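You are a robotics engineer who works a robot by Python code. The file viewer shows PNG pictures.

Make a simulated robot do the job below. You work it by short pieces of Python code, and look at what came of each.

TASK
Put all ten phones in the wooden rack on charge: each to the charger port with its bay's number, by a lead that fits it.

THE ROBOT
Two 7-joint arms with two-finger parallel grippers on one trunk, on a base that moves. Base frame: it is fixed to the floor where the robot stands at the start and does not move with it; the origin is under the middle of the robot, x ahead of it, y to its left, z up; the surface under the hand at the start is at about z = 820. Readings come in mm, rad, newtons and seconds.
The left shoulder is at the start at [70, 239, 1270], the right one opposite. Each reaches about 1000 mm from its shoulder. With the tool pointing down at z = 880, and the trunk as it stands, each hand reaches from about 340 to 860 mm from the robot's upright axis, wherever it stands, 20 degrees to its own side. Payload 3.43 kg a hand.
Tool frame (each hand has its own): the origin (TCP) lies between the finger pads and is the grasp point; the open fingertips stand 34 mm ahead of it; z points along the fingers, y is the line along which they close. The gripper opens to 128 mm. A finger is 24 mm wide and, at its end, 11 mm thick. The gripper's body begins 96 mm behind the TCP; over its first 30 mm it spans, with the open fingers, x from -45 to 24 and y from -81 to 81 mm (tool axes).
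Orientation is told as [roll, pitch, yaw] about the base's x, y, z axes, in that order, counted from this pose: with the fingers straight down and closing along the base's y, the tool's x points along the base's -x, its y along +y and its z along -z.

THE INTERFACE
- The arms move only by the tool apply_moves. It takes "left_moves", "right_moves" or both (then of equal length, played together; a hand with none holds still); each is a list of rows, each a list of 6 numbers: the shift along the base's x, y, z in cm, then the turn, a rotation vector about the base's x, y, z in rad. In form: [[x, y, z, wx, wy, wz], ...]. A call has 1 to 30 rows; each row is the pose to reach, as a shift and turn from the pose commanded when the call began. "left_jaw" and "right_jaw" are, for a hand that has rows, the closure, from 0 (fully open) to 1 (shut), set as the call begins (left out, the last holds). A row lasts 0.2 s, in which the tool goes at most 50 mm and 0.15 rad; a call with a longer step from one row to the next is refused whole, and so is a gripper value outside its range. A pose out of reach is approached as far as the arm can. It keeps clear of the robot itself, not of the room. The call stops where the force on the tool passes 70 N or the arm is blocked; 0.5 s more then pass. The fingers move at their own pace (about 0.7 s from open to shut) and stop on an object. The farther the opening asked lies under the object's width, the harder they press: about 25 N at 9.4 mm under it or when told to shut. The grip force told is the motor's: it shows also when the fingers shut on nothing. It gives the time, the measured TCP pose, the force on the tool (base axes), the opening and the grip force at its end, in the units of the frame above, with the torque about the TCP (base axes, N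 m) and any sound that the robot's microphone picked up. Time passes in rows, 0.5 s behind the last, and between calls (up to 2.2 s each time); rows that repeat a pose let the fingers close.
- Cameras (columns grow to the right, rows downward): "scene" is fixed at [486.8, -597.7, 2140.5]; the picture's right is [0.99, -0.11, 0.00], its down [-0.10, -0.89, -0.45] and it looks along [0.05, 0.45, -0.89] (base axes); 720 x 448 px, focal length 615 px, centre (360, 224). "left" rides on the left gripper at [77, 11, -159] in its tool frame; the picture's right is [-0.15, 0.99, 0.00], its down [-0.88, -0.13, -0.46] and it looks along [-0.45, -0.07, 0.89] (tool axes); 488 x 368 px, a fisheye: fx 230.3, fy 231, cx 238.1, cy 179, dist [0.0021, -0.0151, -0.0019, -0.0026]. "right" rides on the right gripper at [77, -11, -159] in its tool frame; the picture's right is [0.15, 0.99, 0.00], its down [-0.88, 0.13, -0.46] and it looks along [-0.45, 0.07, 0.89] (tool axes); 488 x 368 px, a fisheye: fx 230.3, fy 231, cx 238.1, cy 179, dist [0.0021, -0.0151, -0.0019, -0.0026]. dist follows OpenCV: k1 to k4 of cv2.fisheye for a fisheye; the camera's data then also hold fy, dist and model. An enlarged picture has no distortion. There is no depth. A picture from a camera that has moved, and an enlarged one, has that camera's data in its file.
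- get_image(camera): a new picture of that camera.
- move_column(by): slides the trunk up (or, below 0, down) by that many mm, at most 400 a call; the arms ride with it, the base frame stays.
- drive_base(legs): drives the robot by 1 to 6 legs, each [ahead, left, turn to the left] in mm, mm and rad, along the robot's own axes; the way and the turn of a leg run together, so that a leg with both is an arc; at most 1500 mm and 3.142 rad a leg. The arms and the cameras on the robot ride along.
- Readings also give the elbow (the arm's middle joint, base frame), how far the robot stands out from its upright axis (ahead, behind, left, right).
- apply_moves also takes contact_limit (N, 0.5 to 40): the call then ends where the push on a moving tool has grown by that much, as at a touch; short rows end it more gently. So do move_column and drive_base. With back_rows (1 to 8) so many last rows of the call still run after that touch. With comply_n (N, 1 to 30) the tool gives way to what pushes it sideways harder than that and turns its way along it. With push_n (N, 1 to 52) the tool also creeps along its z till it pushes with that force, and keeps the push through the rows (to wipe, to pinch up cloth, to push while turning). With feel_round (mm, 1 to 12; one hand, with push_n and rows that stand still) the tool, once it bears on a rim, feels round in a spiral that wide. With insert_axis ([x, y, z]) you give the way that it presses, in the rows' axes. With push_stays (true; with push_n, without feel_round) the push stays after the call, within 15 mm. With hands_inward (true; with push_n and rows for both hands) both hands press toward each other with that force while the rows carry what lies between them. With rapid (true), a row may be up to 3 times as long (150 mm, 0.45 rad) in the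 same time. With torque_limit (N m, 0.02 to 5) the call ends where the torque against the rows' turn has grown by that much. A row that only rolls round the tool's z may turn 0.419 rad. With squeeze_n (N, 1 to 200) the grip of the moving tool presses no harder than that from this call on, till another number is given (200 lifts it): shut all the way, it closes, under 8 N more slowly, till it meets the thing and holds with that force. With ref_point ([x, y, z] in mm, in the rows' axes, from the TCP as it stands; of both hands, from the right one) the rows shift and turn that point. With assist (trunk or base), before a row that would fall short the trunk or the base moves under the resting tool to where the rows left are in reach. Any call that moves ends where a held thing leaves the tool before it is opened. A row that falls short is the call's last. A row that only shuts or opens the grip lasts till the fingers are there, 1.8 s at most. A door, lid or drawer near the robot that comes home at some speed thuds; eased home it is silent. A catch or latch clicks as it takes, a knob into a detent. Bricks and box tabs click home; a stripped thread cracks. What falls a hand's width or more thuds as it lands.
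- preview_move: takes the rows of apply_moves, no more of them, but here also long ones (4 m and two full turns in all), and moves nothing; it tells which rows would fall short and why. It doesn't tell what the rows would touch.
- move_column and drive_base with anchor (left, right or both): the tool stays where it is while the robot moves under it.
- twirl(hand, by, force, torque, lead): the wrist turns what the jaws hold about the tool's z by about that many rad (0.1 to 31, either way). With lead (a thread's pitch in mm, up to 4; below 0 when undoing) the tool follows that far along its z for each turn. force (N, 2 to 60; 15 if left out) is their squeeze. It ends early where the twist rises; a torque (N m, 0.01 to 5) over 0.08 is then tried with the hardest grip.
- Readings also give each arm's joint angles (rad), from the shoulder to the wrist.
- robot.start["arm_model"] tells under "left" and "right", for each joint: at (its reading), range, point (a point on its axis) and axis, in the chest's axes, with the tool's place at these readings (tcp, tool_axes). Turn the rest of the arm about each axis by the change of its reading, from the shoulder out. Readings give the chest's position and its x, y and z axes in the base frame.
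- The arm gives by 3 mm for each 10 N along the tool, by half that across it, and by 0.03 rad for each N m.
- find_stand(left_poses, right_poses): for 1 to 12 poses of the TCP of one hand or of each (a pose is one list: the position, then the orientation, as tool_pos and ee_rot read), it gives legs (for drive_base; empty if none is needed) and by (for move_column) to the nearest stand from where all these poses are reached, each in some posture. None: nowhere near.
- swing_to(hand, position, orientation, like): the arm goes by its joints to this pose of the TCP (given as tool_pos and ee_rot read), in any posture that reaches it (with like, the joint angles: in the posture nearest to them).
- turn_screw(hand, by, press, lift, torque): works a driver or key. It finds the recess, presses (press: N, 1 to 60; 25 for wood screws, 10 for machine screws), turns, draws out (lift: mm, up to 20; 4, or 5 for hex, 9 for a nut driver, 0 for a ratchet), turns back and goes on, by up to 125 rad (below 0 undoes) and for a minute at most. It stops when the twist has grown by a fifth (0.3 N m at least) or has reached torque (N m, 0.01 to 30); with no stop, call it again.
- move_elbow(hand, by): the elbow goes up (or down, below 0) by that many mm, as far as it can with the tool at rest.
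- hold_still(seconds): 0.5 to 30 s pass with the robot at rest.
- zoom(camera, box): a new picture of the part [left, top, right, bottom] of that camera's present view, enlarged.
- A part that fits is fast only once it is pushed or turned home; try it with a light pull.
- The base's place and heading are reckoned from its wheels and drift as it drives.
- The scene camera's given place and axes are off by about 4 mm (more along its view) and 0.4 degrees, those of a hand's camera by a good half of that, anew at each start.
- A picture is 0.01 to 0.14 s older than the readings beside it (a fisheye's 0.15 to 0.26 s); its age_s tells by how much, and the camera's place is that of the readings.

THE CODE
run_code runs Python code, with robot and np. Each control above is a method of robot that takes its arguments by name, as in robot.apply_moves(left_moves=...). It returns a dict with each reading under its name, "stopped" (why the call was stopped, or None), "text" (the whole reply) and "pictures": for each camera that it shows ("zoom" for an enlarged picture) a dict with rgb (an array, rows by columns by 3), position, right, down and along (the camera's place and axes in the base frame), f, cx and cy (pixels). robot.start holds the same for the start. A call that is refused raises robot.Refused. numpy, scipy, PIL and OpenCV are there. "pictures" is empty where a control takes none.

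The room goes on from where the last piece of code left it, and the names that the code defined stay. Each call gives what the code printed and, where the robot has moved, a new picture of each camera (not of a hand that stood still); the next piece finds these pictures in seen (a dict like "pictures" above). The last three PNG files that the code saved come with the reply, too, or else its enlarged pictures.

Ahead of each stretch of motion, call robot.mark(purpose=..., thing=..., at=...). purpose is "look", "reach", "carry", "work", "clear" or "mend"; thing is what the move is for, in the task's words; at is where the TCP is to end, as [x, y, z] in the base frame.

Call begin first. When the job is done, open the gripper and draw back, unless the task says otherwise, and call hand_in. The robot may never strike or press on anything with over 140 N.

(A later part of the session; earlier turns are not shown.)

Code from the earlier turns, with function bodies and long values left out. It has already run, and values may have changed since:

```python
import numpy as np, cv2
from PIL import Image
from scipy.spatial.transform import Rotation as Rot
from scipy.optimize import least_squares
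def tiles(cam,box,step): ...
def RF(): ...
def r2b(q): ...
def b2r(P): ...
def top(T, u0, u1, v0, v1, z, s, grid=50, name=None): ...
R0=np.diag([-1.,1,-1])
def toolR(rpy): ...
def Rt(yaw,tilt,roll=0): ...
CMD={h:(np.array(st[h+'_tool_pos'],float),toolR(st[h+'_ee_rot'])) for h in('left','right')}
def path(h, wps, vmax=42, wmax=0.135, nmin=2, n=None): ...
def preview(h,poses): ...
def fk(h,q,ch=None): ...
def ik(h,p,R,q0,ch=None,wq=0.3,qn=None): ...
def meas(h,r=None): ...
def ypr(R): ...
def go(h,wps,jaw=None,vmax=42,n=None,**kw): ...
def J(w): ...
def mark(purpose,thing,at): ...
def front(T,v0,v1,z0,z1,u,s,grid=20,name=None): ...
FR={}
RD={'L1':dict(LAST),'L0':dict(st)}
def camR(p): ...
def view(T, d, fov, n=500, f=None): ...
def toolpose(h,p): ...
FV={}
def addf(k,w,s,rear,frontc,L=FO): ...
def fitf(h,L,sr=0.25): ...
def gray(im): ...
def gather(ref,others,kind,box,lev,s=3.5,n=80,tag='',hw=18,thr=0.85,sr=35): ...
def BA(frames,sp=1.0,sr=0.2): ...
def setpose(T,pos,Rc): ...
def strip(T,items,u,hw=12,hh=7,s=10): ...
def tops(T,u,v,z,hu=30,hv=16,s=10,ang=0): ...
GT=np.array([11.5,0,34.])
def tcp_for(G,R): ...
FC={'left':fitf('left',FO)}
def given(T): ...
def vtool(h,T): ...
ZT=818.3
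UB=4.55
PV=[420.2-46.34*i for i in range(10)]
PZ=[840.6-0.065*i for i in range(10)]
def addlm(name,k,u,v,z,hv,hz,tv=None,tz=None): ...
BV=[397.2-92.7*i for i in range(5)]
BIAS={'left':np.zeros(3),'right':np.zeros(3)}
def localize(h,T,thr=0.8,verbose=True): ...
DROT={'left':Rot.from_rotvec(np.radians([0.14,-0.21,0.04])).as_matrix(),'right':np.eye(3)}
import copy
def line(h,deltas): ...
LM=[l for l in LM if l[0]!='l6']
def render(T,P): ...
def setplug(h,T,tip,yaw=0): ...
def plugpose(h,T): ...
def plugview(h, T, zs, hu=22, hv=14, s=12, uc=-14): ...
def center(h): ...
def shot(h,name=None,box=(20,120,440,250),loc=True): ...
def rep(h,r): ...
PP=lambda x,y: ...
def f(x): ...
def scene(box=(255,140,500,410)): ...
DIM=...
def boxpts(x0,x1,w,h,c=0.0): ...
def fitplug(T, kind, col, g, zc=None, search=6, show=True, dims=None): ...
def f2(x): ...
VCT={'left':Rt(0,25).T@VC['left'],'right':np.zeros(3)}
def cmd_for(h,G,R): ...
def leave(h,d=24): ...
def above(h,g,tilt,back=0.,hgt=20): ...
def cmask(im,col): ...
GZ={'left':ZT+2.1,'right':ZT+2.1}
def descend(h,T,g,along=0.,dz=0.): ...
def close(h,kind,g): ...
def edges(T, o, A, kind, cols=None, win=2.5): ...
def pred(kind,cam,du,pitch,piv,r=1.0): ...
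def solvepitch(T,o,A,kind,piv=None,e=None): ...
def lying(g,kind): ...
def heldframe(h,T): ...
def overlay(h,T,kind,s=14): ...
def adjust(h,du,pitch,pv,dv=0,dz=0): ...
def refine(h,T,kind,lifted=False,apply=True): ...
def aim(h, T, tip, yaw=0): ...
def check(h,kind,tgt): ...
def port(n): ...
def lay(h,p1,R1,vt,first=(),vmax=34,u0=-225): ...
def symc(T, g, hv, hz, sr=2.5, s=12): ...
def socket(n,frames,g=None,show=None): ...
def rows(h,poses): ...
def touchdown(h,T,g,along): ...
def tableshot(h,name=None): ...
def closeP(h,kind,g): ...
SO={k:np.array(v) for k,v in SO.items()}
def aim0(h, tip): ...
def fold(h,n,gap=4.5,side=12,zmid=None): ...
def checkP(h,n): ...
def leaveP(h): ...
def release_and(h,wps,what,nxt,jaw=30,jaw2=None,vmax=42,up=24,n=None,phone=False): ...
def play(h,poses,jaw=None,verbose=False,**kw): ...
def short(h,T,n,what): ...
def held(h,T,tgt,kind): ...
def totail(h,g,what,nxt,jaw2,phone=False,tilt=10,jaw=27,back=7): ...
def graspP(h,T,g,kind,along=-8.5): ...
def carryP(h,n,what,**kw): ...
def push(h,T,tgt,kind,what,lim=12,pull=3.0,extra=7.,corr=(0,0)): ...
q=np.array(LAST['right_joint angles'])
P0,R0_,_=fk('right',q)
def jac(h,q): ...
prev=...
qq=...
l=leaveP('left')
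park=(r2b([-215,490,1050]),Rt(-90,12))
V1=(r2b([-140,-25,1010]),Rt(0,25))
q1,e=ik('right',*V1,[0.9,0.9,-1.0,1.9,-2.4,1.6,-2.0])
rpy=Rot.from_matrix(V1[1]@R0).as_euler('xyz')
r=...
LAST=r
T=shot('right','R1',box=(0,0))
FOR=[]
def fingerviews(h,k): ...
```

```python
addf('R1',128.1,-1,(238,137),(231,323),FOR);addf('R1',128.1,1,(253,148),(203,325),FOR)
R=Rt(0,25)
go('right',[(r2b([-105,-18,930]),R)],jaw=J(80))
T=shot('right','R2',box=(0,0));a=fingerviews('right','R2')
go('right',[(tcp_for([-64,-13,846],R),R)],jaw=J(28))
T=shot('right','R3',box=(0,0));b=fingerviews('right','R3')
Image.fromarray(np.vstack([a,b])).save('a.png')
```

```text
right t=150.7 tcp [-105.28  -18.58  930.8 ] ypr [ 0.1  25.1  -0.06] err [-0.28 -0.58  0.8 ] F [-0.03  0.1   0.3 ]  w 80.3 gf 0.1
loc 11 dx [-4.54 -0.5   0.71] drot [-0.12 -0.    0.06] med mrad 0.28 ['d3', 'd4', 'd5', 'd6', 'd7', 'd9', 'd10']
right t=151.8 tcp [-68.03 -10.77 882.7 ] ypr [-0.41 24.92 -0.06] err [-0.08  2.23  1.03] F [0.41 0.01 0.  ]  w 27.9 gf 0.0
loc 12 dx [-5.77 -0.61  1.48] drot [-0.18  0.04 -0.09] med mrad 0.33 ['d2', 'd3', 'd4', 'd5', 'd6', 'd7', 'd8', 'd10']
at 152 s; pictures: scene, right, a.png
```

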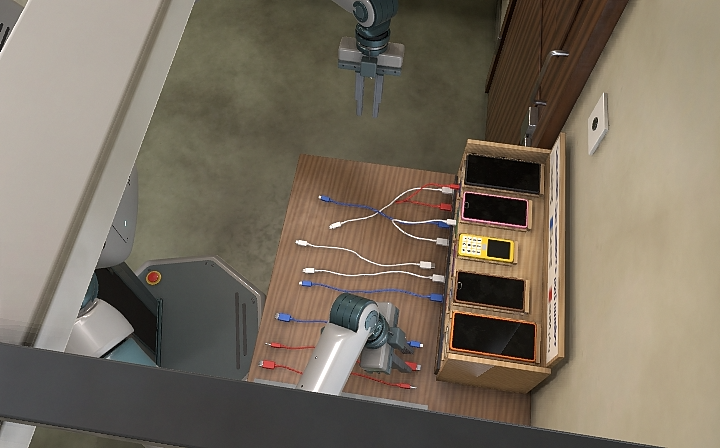

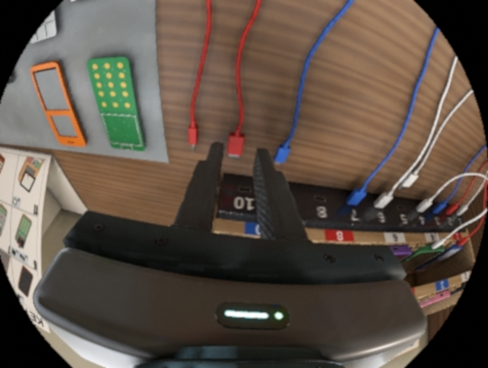

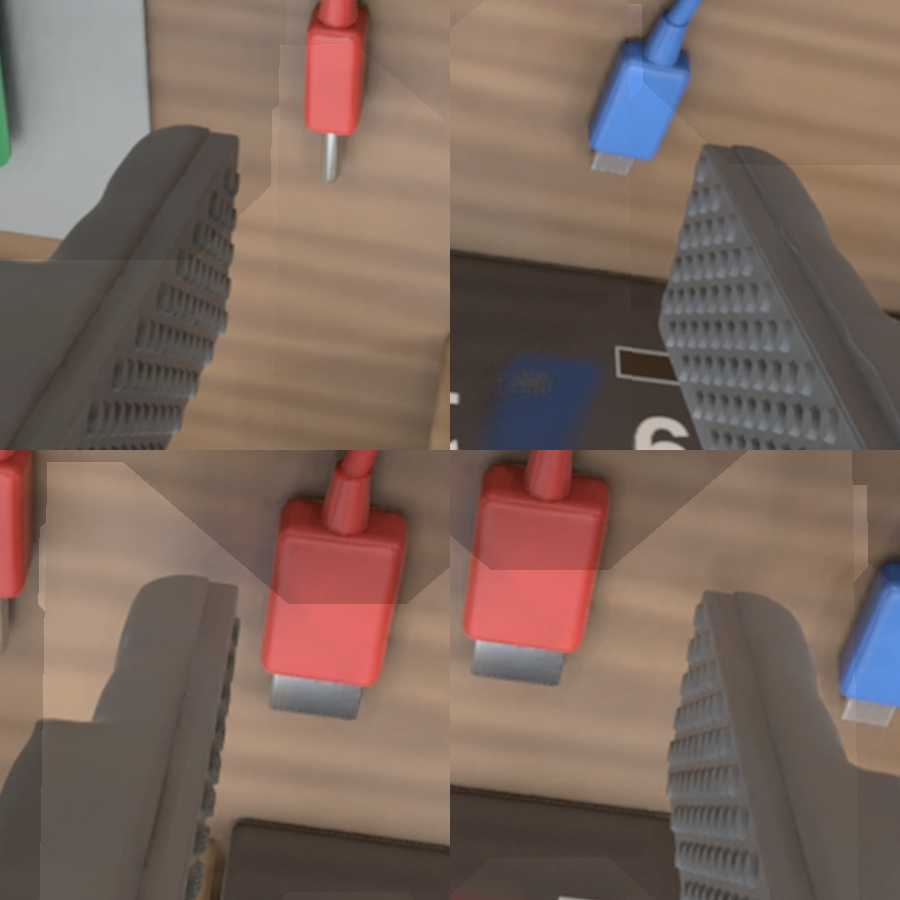

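```python
addf('R2',80.3,-1,(238,135),None,FOR);addf('R2',80.3,1,(253,145),(208,324),FOR);addf('R3',27.9,-1,(238,136),None,FOR);addf('R3',27.9,1,(254,141),None,FOR)
FC['right']=fitf('right',FOR)
# sharper templates for the right end, from the right camera's frontal views
def retemplate(name,k):
    for i,l in enumerate(LM):
        if l[0]==name:
            c=l[1];LM[i]=(name,c.copy(),l[2],l[3],gray(front(FR[k],c[1]-l[2],c[1]+l[2],c[2]-l[3],c[2]+l[3],c[0],5,grid=0)))
for nm,k in(('d7','R3'),('d8','R3'),('d9','R1'),('d10','R3'),('l10','R1'),('l9','R1'),('l7','R1')): retemplate(nm,k)
addlm('l6','R1',10,BV[2],886.5,9,7)
def lmobs(T,sr=3,thr=0.8):
    o={}
    for name,c,hv,hz,t in LM:
        if np.linalg.norm(r2b(c)-T[0]['position'])>480: continue
        im=gray(front(T,c[1]-hv-sr,c[1]+hv+sr,c[2]-hz-sr,c[2]+hz+sr,c[0],5,grid=0))
        if (im==0).mean()>0.1: continue
        cc=cv2.matchTemplate(im,t,cv2.TM_CCOEFF_NORMED);_,m,_,(a,b)=cv2.minMaxLoc(cc)
        if m<thr or a==0 or b==0 or a==cc.shape[1]-1 or b==cc.shape[0]-1: continue
        da=(cc[b,a-1]-cc[b,a+1])/(2*(cc[b,a-1]-2*m+cc[b,a+1]));db=(cc[b-1,a]-cc[b+1,a])/(2*(cc[b-1,a]-2*m+cc[b+1,a]))
        d=r2b(c+[0,-((a+da)/5-sr),-((b+db)/5-sr)])-T[0]['position'];o[name]=camR(T[0]).T@d/np.linalg.norm(d)
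    return o
def mapBA(frames,hands):
    LO={k:lmobs(FR[k]) for k in frames};names=[l[0] for l in LM];L0=np.array([l[1] for l in LM]);nl=len(names);nf=len(frames)
    fi=np.array([i for i,k in enumerate(frames) for n in LO[k]]);li=np.array([names.index(n) for k in frames for n in LO[k]]);D=np.array([LO[k][n] for k in frames for n in LO[k]])
    P0=np.array([given(FR[k])[0] for k in frames]);Rg=np.array([given(FR[k])[1] for k in frames]);hi=np.array([0 if h=='left' else 1 for h in hands])
    isp=np.array([n[0]=='p' for n in names]);isl=np.array([n[0]=='l' for n in names])
    def un(x):
        dr=x[:6].reshape(2,3);db=x[6:12].reshape(2,3);fp=x[12:12+6*nf].reshape(nf,6);dl=x[12+6*nf:-3].reshape(nl,2);L=L0.copy();L[:,1:]+=dl*(~isp)[:,None]
        L[isl,0]+=x[-3]+x[-2]*(L0[isl,2]-888)/80;L[isp,1]+=x[-1]*(L0[isp,1]-210)/210
        Rc=Rot.from_rotvec(np.radians(fp[:,3:])).as_matrix()@Rg@Rot.from_rotvec(np.radians(dr)).as_matrix()[hi]
        return P0+fp[:,:3]+db[hi],Rc,L,dr,db,fp,dl
    def res(x):
        P,Rc,L,*_=un(x);v=r2b(L)[li]-P[fi];v/=np.linalg.norm(v,axis=1,keepdims=True);return v-np.einsum('kij,kj->ki',Rc[fi],D)
    x=np.zeros(12+6*nf+2*nl+3)
    for sc in(0.004,0.0004):
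        def f(x):
            e=res(x)/sc;n=np.linalg.norm(e,axis=1,keepdims=True);e=e*np.sqrt(np.log1p(n**2))/np.maximum(n,1e-9);_,_,_,dr,db,fp,dl=un(x)
            return np.r_[e.ravel(),dr.ravel()/0.3,db.ravel()/4,(fp/[1,1,1,.1,.1,.1]).ravel(),dl.ravel()/2,x[-3]/1,x[-2]/0.15,x[-1]/0.02]
        x=least_squares(f,x).x
    P,Rc,L,dr,db,fp,dl=un(x);e=np.linalg.norm(res(x),axis=1)*1e3
    print('dr',dr,'db',db@RF(),x[-3:],'med',np.median(e));print({n:np.round(L[i]-L0[i],2).tolist() for i,n in enumerate(names) if n[0]!='p'})
    for i,k in enumerate(frames): print(k,len(LO[k]),fp[i,:3]@RF(),fp[i,3:]@RF(),'%.2f'%np.median(e[fi==i]),[names[j] for j,ee in zip(li[fi==i],e[fi==i]) if ee>1]);setpose(FR[k],P[i],Rc[i])
    for i,l in enumerate(LM): LM[i]=(l[0],L[i],l[2],l[3],l[4])
    return dr,db
fr=['L1','L2','L3','L4','L5','L6','L7','P2','P4','R1','R2','R3']
dr,db=mapBA(fr,['left']*9+['right']*3)
for i,h in enumerate(('left','right')): DROT[h]=Rot.from_rotvec(np.radians(dr[i])).as_matrix();BIAS[h]=db[i]
sh=[]
for n,fs in((10,['L1','L2','R1','R2']),(9,['L1','L2','R1']),(7,['L0','R1','P2','P4']),(8,['L1','L2','R2','P2','P4']),(6,['R1','P2','P4']),(4,['L1','L2','P2']),(3,['L1','R1'])):
    socket(n,[FR[k] for k in fs],g=SO[n])
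Image.fromarray(np.vstack([strip(FR[k],[(v,z) for v,z in zip(PV[5:],PZ[5:])],UB) for k in('L2','R1','R2','R3')])).save('a.png')
T=FR['R3'];p,R=vtool('right',T);print(b2r(p+R@GT),ypr(R),(p-CMD['right'][0])@RF());g,im=fitplug(T,'A','R',(-59,-13,0));Image.fromarray(im).save('b.png')
```

```text
[  76.61  -11.17 -159.08    0.36   -0.03   -0.24   11.7     0.83] rms 0.08998509359416883
dr [[-0.14 -0.09  0.08]
 [-0.21 -0.17 -0.11]] db [[-1.08  0.23 -2.15]
 [-5.45 -0.68 -0.41]] [ 0.17 -0.12  0.  ] med 0.14002119955815018
{'d1': [0.0, 0.01, -0.28], 'd2': [0.0, -0.07, -0.24], 'd3': [0.0, -0.02, -0.04], 'd4': [0.0, -0.19, -0.16], 'd5': [0.0, -0.15, -0.1], 'd6': [0.0, -0.16, -0.07], 'd7': [0.0, -0.08, -0.14], 'd8': [0.0, -0.04, -0.14], 'd9': [0.0, -0.03, -0.16], 'd10': [0.0, -0.05, -0.12], 'l2': [0.17, -0.04, -0.39], 'l4': [0.17, -0.18, -0.22], 'l8': [0.17, -0.44, -0.33], 'l10': [0.17, -0.01, -0.49], 'l1': [0.05, -0.07, -0.19], 'l3': [0.05, -0.35, -0.28], 'l7': [0.05, 0.02, -0.38], 'l9': [0.05, -0.04, -0.5], 'l6': [0.18, -0.08, -0.25]}
L1 12 [-1.1  -1.32 -0.08] [-0.06  0.05 -0.13] 0.08 []
L2 19 [ 0.71 -0.06  0.73] [-0.03 -0.01 -0.01] 0.14 ['l9']
L3 18 [-0.21 -0.17 -0.04] [0.02 0.   0.03] 0.13 []
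L4 18 [ 0.8   0.27 -1.21] [ 0.04 -0.01 -0.02] 0.14 []
L5 18 [-0.04  0.16 -0.19] [ 0.04 -0.02  0.  ] 0.13 []
L6 18 [ 0.61  1.31 -0.73] [0.03 0.   0.06] 0.10 []
L7 19 [ 1.16 -0.54  0.86] [-0.02 -0.06  0.03] 0.13 []
P2 20 [-0.45  0.27  0.16] [-0.01  0.01  0.09] 0.26 []
P4 18 [-1.53  0.09  0.36] [ 0.01  0.01 -0.07] 0.22 []
R1 13 [ 0.61 -0.46 -0.85] [-0.02 -0.03 -0.03] 0.13 []
R2 12 [-0.12  0.42  0.2 ] [0.01 0.01 0.04] 0.13 []
R3 13 [-0.83 -0.01  0.62] [-0.01 -0.01 -0.02] 0.13 ['p5', 'p8', 'p10']
10 X [ 14.1   26.42 900.27] [(array([ 26.49, 900.27]), 0.99, 0.12), (array([ 26.07, 900.02]), 0.99, 0.17), (array([ 26.37, 900.19]), 1.0, 0.08), (array([ 26.49, 900.27]), 1.0, 0.07)]
9 X [ 13.74  26.46 980.93] [(array([ 26.18, 980.65]), 0.98, 0.22), (array([ 25.38, 980.48]), 0.86, 0.35), (array([ 26.55, 980.9 ]), 0.99, 0.17)]
7 X [ 14.06 119.1  980.85] [(array([119.39, 980.75]), 0.94, 0.33), (array([119.1 , 980.88]), 1.0, 0.09), (array([118.47, 980.62]), 0.98, 0.15), (array([118.93, 980.79]), 0.97, 0.03)]
8 X [ 12.95 121.19 902.49] [(array([119.29, 900.55]), 0.95, 0.68), (array([118.92, 900.22]), 0.75, 1.32), (array([121.08, 904.09]), 0.76, 2.01), (array([119.04, 900.26]), 0.92, 0.79), (array([119.08, 900.34]), 0.97, 0.37)]
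6 X [ 13.79 212.17 900.99] [(array([212.75, 900.52]), 0.76, 0.19), (array([211.71, 900.39]), 0.98, 0.14), (array([211.79, 900.6 ]), 0.87, 0.14)]
4 X [ 14.6  304.06 900.15] [(array([304.33, 900.57]), 0.99, 0.1), (array([304.17, 900.36]), 1.0, 0.03), (array([304.33, 900.65]), 0.99, 0.02)]
3 X [ 14.1  304.28 980.93] [(array([304.23, 980.8 ]), 1.0, 0.06), (array([304.35, 980.97]), 0.93, 0.08)]
[-67.87 -11.25 845.07] [-0.58 25.12  0.16] [-3.86 -0.53 -1.97]
plug A R [-60.89 -14.75  -0.31] score 499
at 152 s; pictures: a.png, b.png
```

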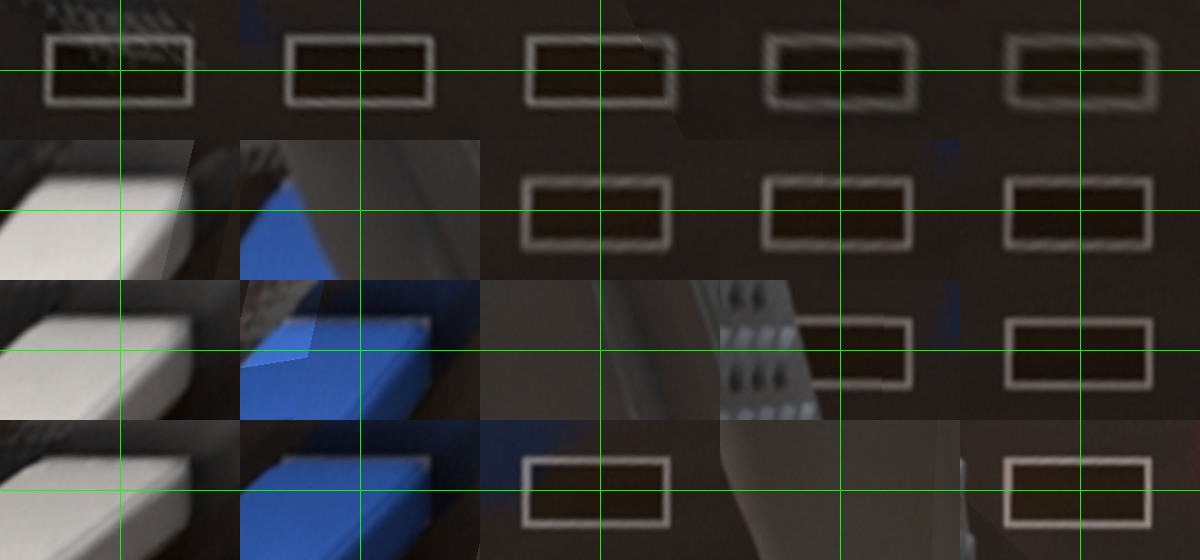

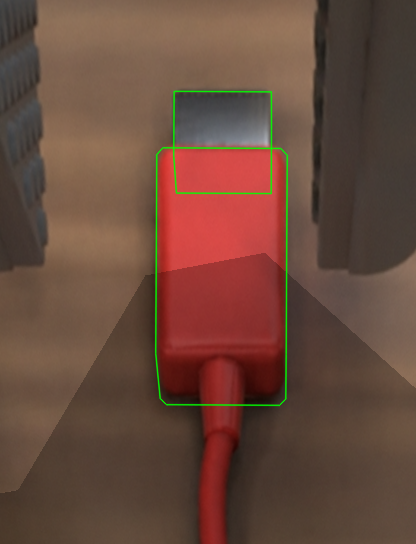

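```python
for n,v in {10:(14.1,26.45,900.25),9:(14.1,26.5,980.8),7:(14.1,119.1,980.85),8:(14.1,119.1,900.35),6:(14.1,211.8,900.55),3:(14.1,304.3,980.9),5:(14.1,211.7,980.9),1:(14.1,396.9,981.0)}.items(): SO[n]=np.array(v)
VCT['right']=Rt(0,25).T@RF()@np.array([-3.9,-0.5,-1.5])
touchdown('right',T,g,1.2)
T,ref=close('right','A',g);refine('right',T,'A');Image.fromarray(overlay('right',T,'A')).save('a.png')
```

```text
descend [  8.18  -3.52 -21.57] dyaw 0.3
>> stopped in row 13 (right hand): the force on the tool changed by as much as was asked; the commanded pose now lies on the row's line, as far along as the tool got
right t=155.0 tcp [-59.14 -14.19 855.4 ] ypr [ 0.16 24.98 -0.11] err [0.71 0.11 2.27] F [ 0.66 -0.13  0.7 ]  w 27.7 gf 0.1
right t=155.7 tcp [-59.19 -14.   855.4 ] ypr [ 0.16 24.98 -0.11] err [-0.05  0.19  0.  ] F [ 0.32 -0.02  0.1 ] Fmean [0.31 0.24 0.37] w 14.9 gf 25.3
loc 10 dx [ 0.62  0.41 -0.3 ] drot [-0.04 -0.02  0.03] med mrad 0.12 ['d2', 'd3', 'd4', 'd5', 'd6', 'd7', 'd8', 'l6']
vision tcp [-63.37 -15.67 855.16] ypr [-0.09 25.06  0.15] G [-59.39 -15.58 819.49] | vis-cmd [-4.18 -1.67 -0.24]
tip in tool [-19.13  -0.03  45.22]
edges [ -3.3  -36.45] level [ -3.99 -37.23] du 0.62 pitch -0.45
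at 156 s; pictures: scene, right, a.png
```

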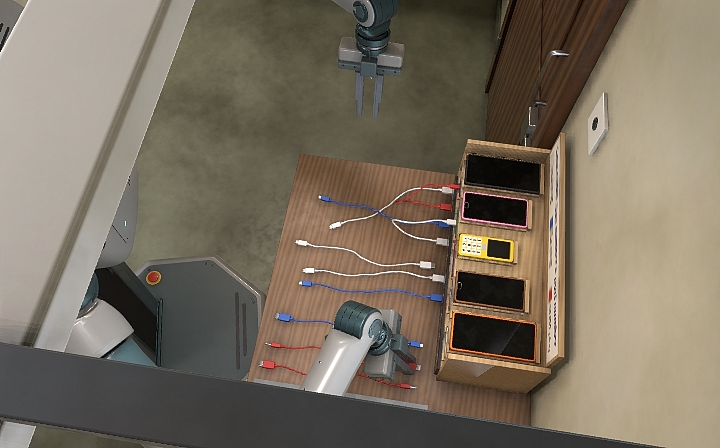

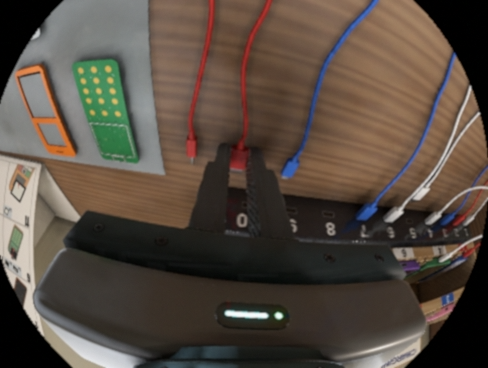

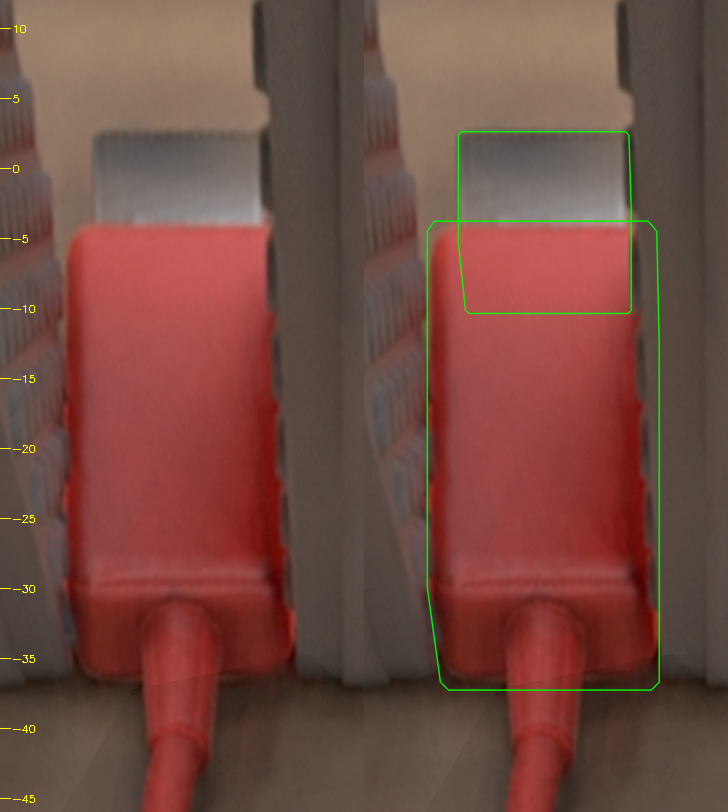

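```python
GZ['right']=ZT+1.4;TO={'left':1.0,'right':0.65}
def tableshot(h,name=None):
    T=shot(h,name,loc=False);p,R=vtool(h,T);tl=np.radians(ypr(R)[1])
    dz=ZT+TO[h]*(2.26*np.cos(tl)-0.8*np.sin(tl)+0.1)-b2r(p+R@GT)[2];print('z fix %.2f'%dz)
    setpose(T,T[0]['position']+[0,0,dz],camR(T[0]));return T
p1,R1_=aim0('right',port(8)+[-4.5,0,0]);R=CMD['right'][1];h='right'
first=[(cmd_for(h,[-80,-14,900],R),R),(cmd_for(h,[-150,-10,1050],R),R),(cmd_for(h,[-205,20,1150],R),R),(cmd_for(h,[-222,75,1155],R),R)]
ps=lay(h,p1,R1_,96,first=first,vmax=34);print(len(ps));pr=preview(h,ps[:30])
if 'every row' in pr['text']:
    mark('carry','big plug of the second red lead to port 8',p1)
    r=play(h,ps)
    T=check(h,'A',port(8))
    TS=scene();top(TS,-390,20,-90,470,822,2,name='b.png');
```

```text
27
every row is in reach
right t=161.7 tcp [-33.26  95.55 875.4 ] ypr [-0.13 25.21  0.29] err [ 0.18 -0.63  1.28] F [0.19 0.46 0.3 ]  w 14.9 gf 25.0
loc 13 dx [-0.2   1.1   0.07] drot [-0.05 -0.03  0.01] med mrad 0.22 ['d2', 'd3', 'd4', 'd5', 'd6', 'd8', 'd9', 'p9', 'd10', 'p10', 'l10', 'l6']
vision tcp [-36.53  95.6  874.06] ypr [-0.36 25.54  0.53] G [-32.24  95.89 838.42] | vis-cmd [-3.27  0.06 -1.34]
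edges [ -3.8 -38. ] level [ -3.9  -37.31] du -0.68 pitch 2.22
tip [  0.87  95.76 841.44] to go [ 3.68  0.01 -1.49] plug rot [ 0.34 -0.03 -0.19]
at 162 s; pictures: scene, right, a.png, b.png
```

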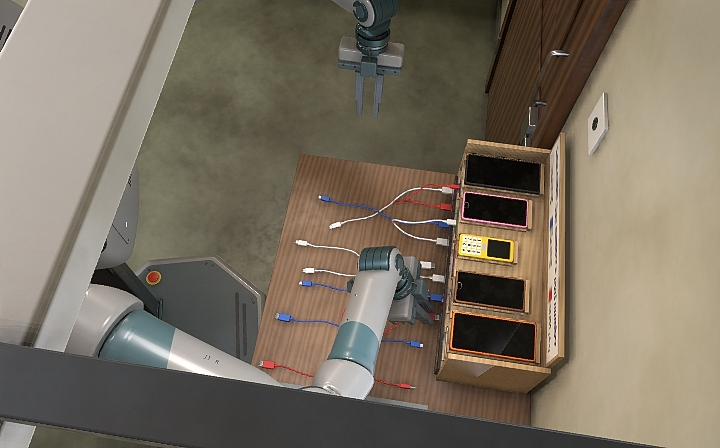

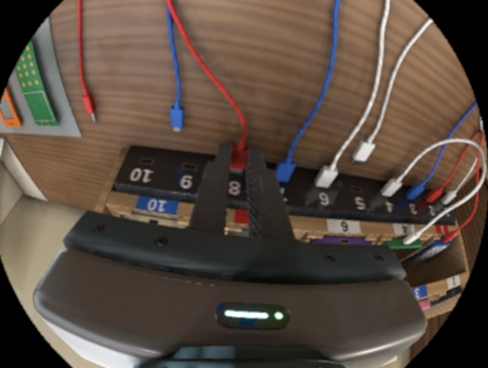

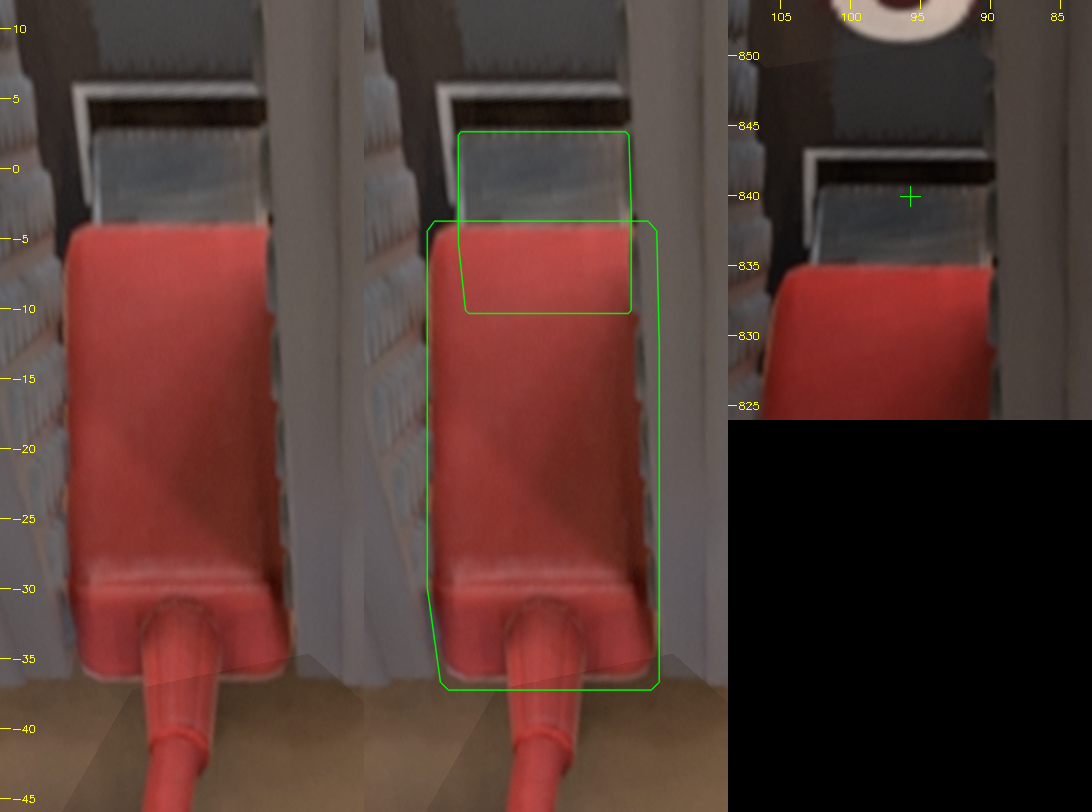

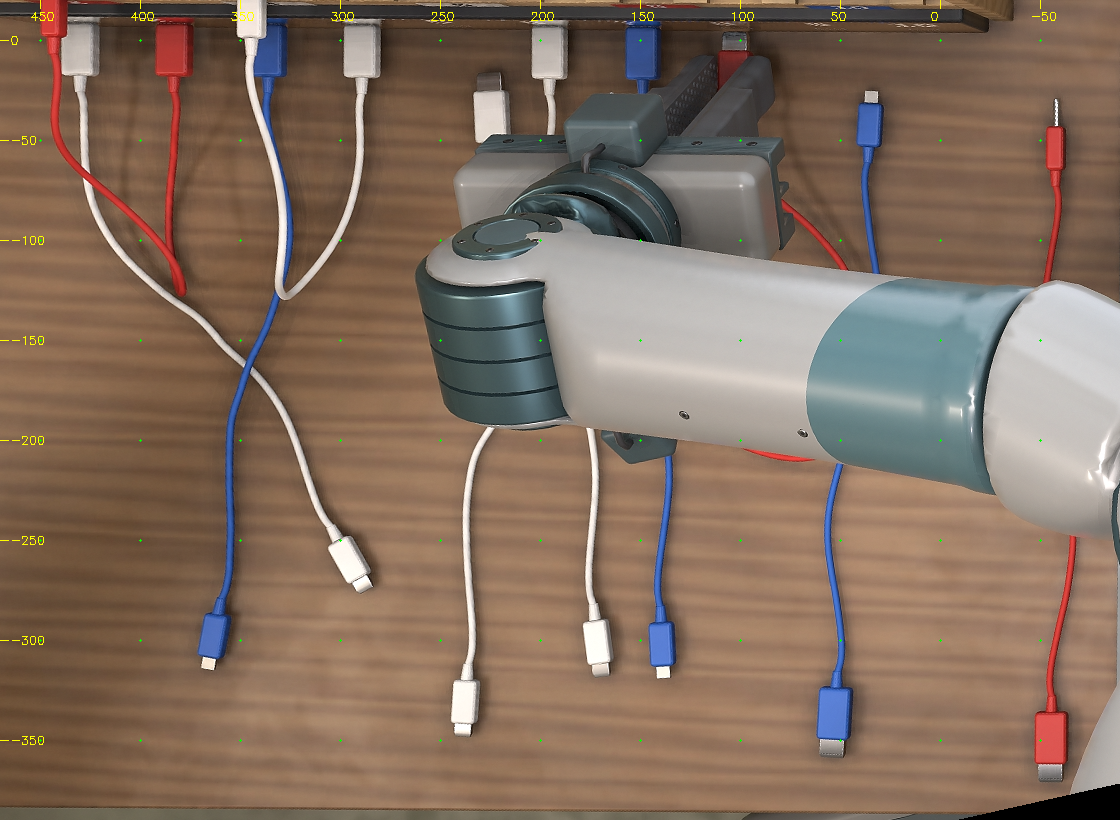

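```python
T,ok=push('right',T,port(8),'A','big plug of the second red lead into port 8',pull=3.5,corr=(0.25,-0.1))
TL=tiles('left',[140,130,340,260],(60,60));setpose(TL,given(TL)[0]+BIAS['left'],given(TL)[1]@DROT['left'])
TR=tiles('right',[100,0,400,120],(80,80));setpose(TR,T[0]['position'],camR(T[0]))
a=top(TL,-300,0,-30,220,822,2.5);b=top(TR,-300,0,-30,220,822,2.5);Image.fromarray(np.hstack([a,b])).save('b.png')
```

```text
>> heard: snap | stopped in row 17 (right hand): the force on the tool changed by as much as was asked; the commanded pose now lies on the row's line, as far along as the tool got
right t=165.9 tcp [-21.46  97.47 874.9 ] ypr [-0.13 24.58  0.23] err [-6.47  1.66  1.09] F [-3.99 -0.55  2.  ]  w 14.9 gf 25.0
advanced [11.81  1.92 -0.5 ] needed 11.6783448050186
right t=166.7 tcp [-21.68  97.51 874.7 ] ypr [-0.13 24.69  0.06] err [ 2.36  0.04 -0.2 ] F [ 2.67 -0.32 -0.3 ] Fmean [ 1.59 -0.48 -0.23] w 14.9 gf 24.5
loc 14 dx [ 0.74  1.32 -0.37] drot [ 0.15 -0.06  0.03] med mrad 0.23 ['d2', 'd3', 'd4', 'd5', 'd6', 'd7', 'd8', 'd9', 'p9', 'd10', 'p10', 'l10', 'l6']
vision tcp [-24.69  95.98 872.76] ypr [-0.27 25.07  0.41] G [-20.7   96.2  837.09] | vis-cmd [-3.01 -1.54 -1.94]
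snap tip rel [ 7.89  0.33 -0.12]
at 167 s; pictures: scene, right, a.png, b.png
```

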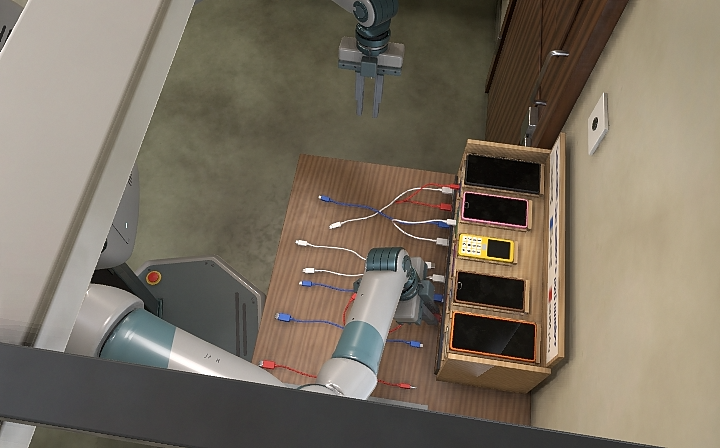

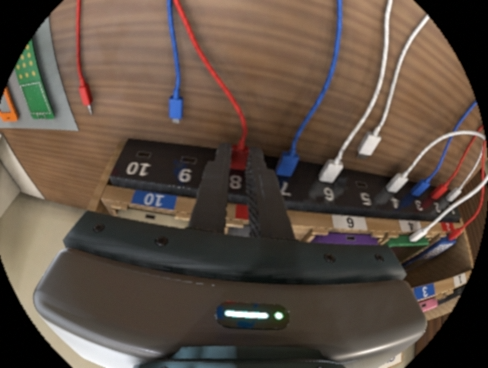

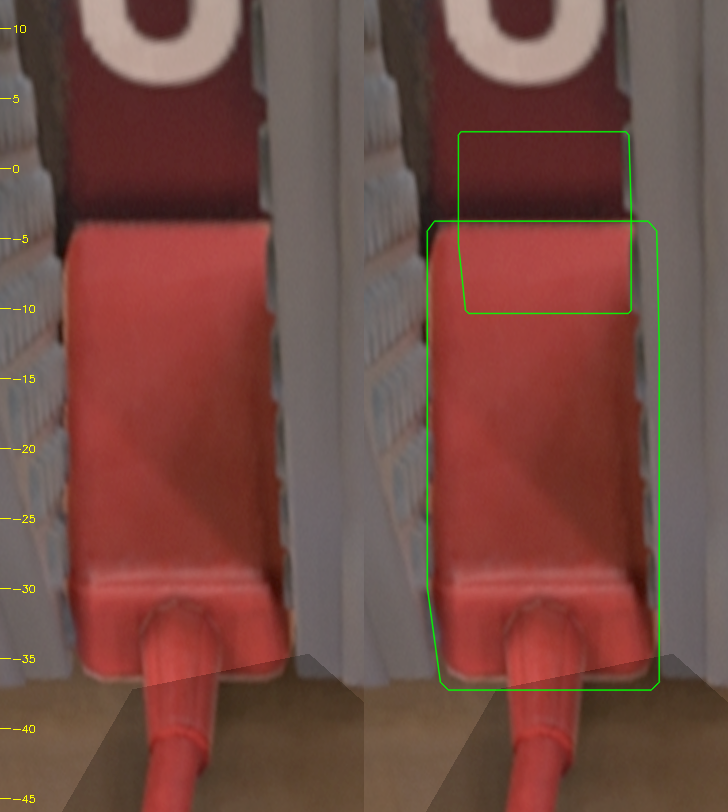

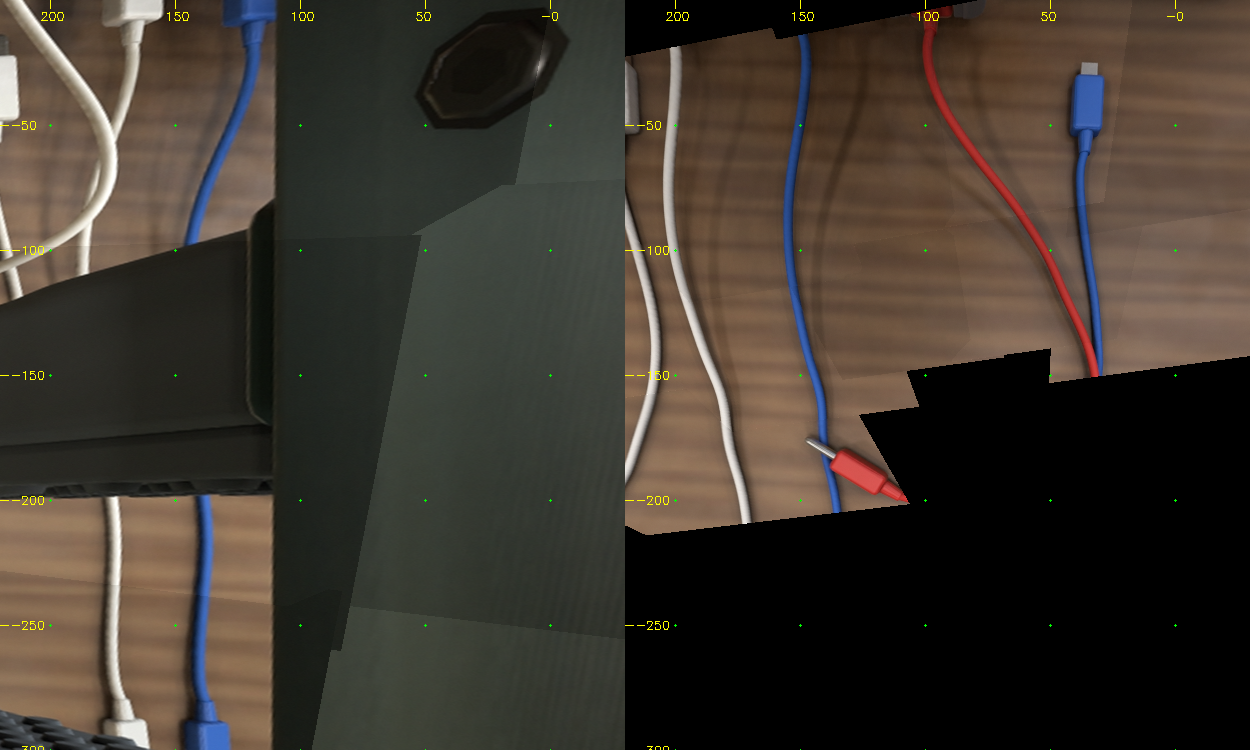

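```python
g,im=fitplug(TR,'R','R',(-195,117,60));Image.fromarray(im).save('b.png')
h='right';w=above(h,g,10,back=7)
wps=[(tcp_for([-120,95,885],Rt(25,18)),Rt(25,18)),w]
ps=path(h,[leave(h)]+wps,vmax=34);pr=preview(h,ps+[(w[0]-[0,0,22],w[1])]);print(ik(h,w[0],w[1],np.array(LAST['right_joint angles'])))
if 'every row' in pr['text']:
    release_and(h,wps,'plug in port 8','round plug of the lead in port 8',jaw=27,jaw2=19,vmax=34)
    T=shot(h,'N8',box=(0,0));g,im=fitplug(T,'R','R',g);Image.fromarray(im).save('a.png');print(LAST['right_joint angles'])
```

```text
plug R R [-194.44  116.23   58.96] score 247
every row is in reach
(array([ 1.45,  0.66, -1.88,  2.04, -1.96,  1.14, -2.43]), np.float64(0.0007349961846518055))
right t=167.5 tcp [-22.9   96.67 873.2 ] ypr [ 0.05 24.69  0.11] err [-1.22 -0.85 -1.5 ] F [-0.56  0.16 -1.  ] Fmean [ 0.72 -0.06 -0.05] w 26.8 gf 0.1
10 rows
right t=170.0 tcp [-197.96  112.5   875.8 ] ypr [58.49  9.85  0.06] err [-1.33 -1.06 -0.42] F [ 0.15 -0.17 -0.7 ]  w 18.7 gf 0.1
loc 6 dx [ 0.37 -0.81 -0.16] drot [ 0.04 -0.03 -0.12] med mrad 0.33 ['d8', 'd9', 'p9', 'd10', 'p10', 'l10']
vision tcp [-201.12  112.43  876.08] ypr [58.33 10.15  0.24] G [-204.04  107.97  840.59] | vis-cmd [-3.16 -0.07  0.28]
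plug R R [-195.04  116.05   58.48] score 244
[1.454, 0.663, -1.888, 2.058, -1.97, 1.141, -2.407]
at 170 s; pictures: scene, right, b.png, a.png
```

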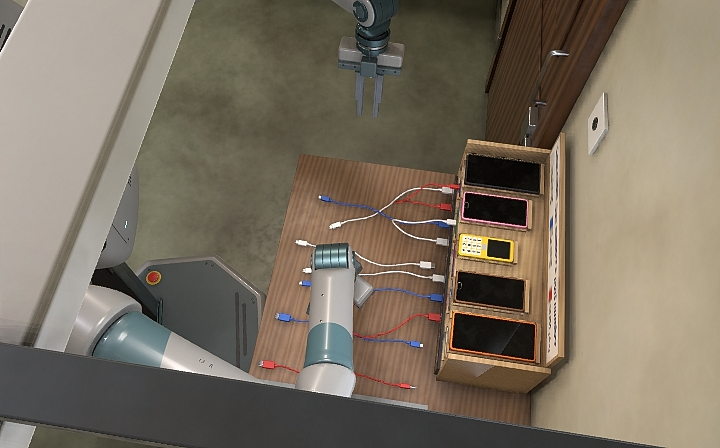

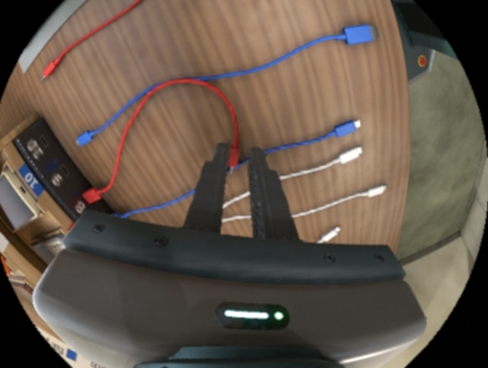

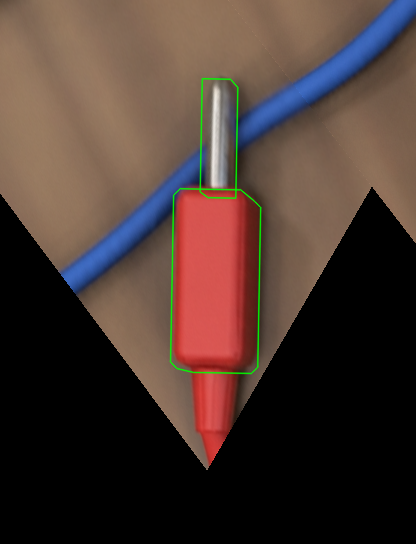

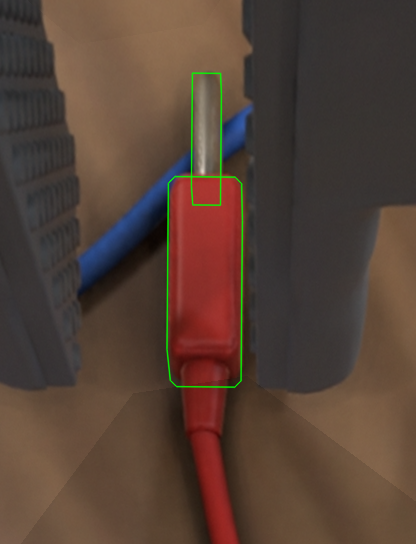

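```python
a=np.radians(g[2]);nn=np.array([-np.sin(a),np.cos(a),0])
T=graspP('right',T,g-nn*2.2,'R',along=-9.0)
T2=copy.deepcopy(T);T2=shot('right',box=(0,0));print(plugpose('right',T2))
```

```text
descend [  6.16  -0.73 -17.09] dyaw 0.2
>> stopped in row 13 (right hand): the force on the tool changed by as much as was asked; the commanded pose now lies on the row's line, as far along as the tool got
right t=173.1 tcp [-190.28  112.8   855.7 ] ypr [59.12  9.85  0.11] err [1.52 1.03 4.99] F [-0.17  0.26 -0.3 ]  w 18.7 gf 0.0
vision tcp [-194.46  112.09  854.95] ypr [58.96 10.04  0.3 ] G [-197.4   107.55  819.47] | vis-cmd [-4.19 -0.71 -0.75]
z fix 0.25
plug R R [-194.83  115.86   58.41] score 239
rear ahead of G 8.45, aside 2.08, yaw diff -0.6
tip in tool [-32.76  -0.03  38.96]
right t=173.8 tcp [-190.59  112.4   856.7 ] ypr [59.12  9.85  0.17] err [-0.31 -0.39  1.  ] F [ 0.29  0.08 -1.2 ] Fmean [-0.04  0.21 -0.07] w 8.1 gf 25.0
vision tcp [-194.39  111.56  855.06] ypr [58.96  9.98  0.34] G [-197.36  107.    819.58] | vis-cmd [-3.8  -0.85 -1.64]
loc 6 dx [0.11 0.81 0.  ] drot [ 0.03 -0.02 -0.02] med mrad 0.27 ['d8', 'd9', 'p9', 'd10', 'p10', 'l10']
vision tcp [-194.19  112.43  855.13] ypr [58.93 10.02  0.34] G [-197.16  107.9   819.65] | vis-cmd [-3.61  0.03 -1.57]
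(array([-174.22,  145.97,  822.46]), array([[ 0.52, -0.86,  0.  ],
       [ 0.86,  0.52, -0.  ],
       [-0.  ,  0.  ,  1.  ]]))
at 174 s; pictures: scene, right, a.png
```

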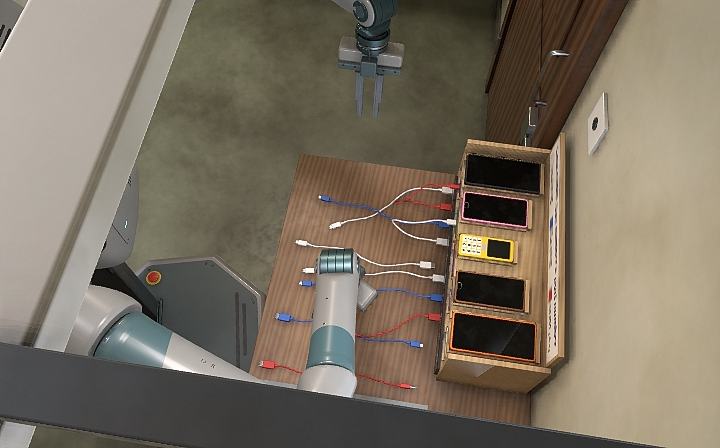

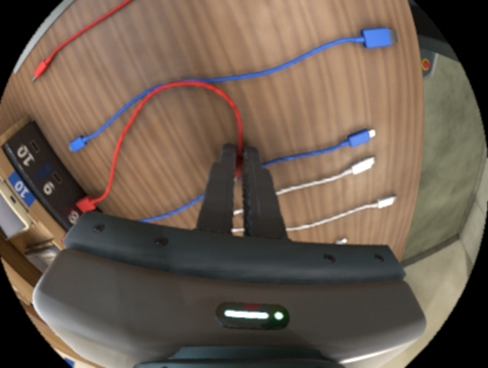

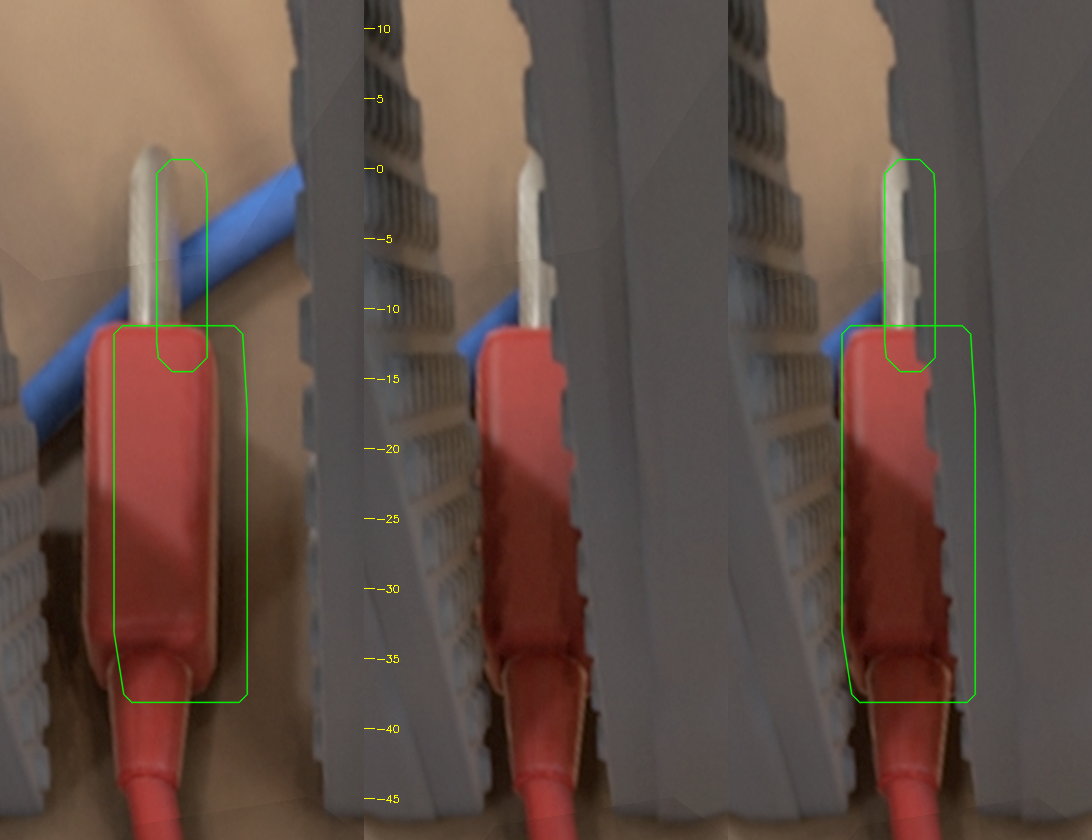

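```python
adjust('right',0.2,1.0,(-35,-3.2))
def fold(h,n,gap=4.5,side=12,zmid=None,y0=None):
    p1,R1=aim0(h,SO[n]-[gap,0,0]);p,R=CMD[h];G0=b2r(p+R@GT);G1=b2r(p1+R1@GT);tl=ypr(R1)[1]
    if y0 is None: y0=ypr(R)[0];y0=y0-360 if y0>80 else y0
    zm=zmid or max(G1[2]+25,935);w=[(p+[0,0,14]+RF()@[3,0,0],Rt(y0*0.985,ypr(R)[1]))]
    for f,fu,z,sv in((0.25,0.18,0.6,0.5),(0.55,0.48,1,1),(0.85,0.78,None,0.4)):
        G=G0+(G1-G0)*fu;G[1]+=side*sv;G[2]=G0[2]+(zm-G0[2])*z if z else (zm+G1[2])/2
        Rr=Rt(y0*(1-f),tl);w.append((tcp_for(G,Rr),Rr))
    w.append((p1+RF()@[-9,0,1.5],R1))
    ps=path(h,w,vmax=30);
    if len(ps)>28: ps=path(h,w,n=24)
    return ps+[(p1+RF()@[-3,0,0.3],R1),(p1,R1)]
T=carryP('right',8,'round plug of the second red lead',side=10,zmid=915)
```

```text
12
every row is in reach
right t=176.8 tcp [-25.88 119.37 932.3 ] ypr [ 0.16  9.11 -0.17] err [ 0.48 -0.05 -1.14] F [-0.2   0.36 -0.2 ]  w 8.1 gf 25.0
loc 16 dx [-0.74  1.92  0.21] drot [ 0.05 -0.04  0.02] med mrad 0.24 ['d1', 'd2', 'd3', 'd4', 'd5', 'd6', 'd8', 'd9', 'd10', 'p10', 'l10', 'l1', 'l3', 'l6']
vision tcp [-30.15 119.04 931.77] ypr [-0.14  9.38  0.19] G [-35.96 119.17 896.35] | vis-cmd [-4.28 -0.33 -0.53]
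tip [  8.66 119.05 899.28] to go [5.44 0.05 1.07] plug rot [-0.11 -0.35 -0.15]
at 177 s; pictures: scene, right, a.png
```

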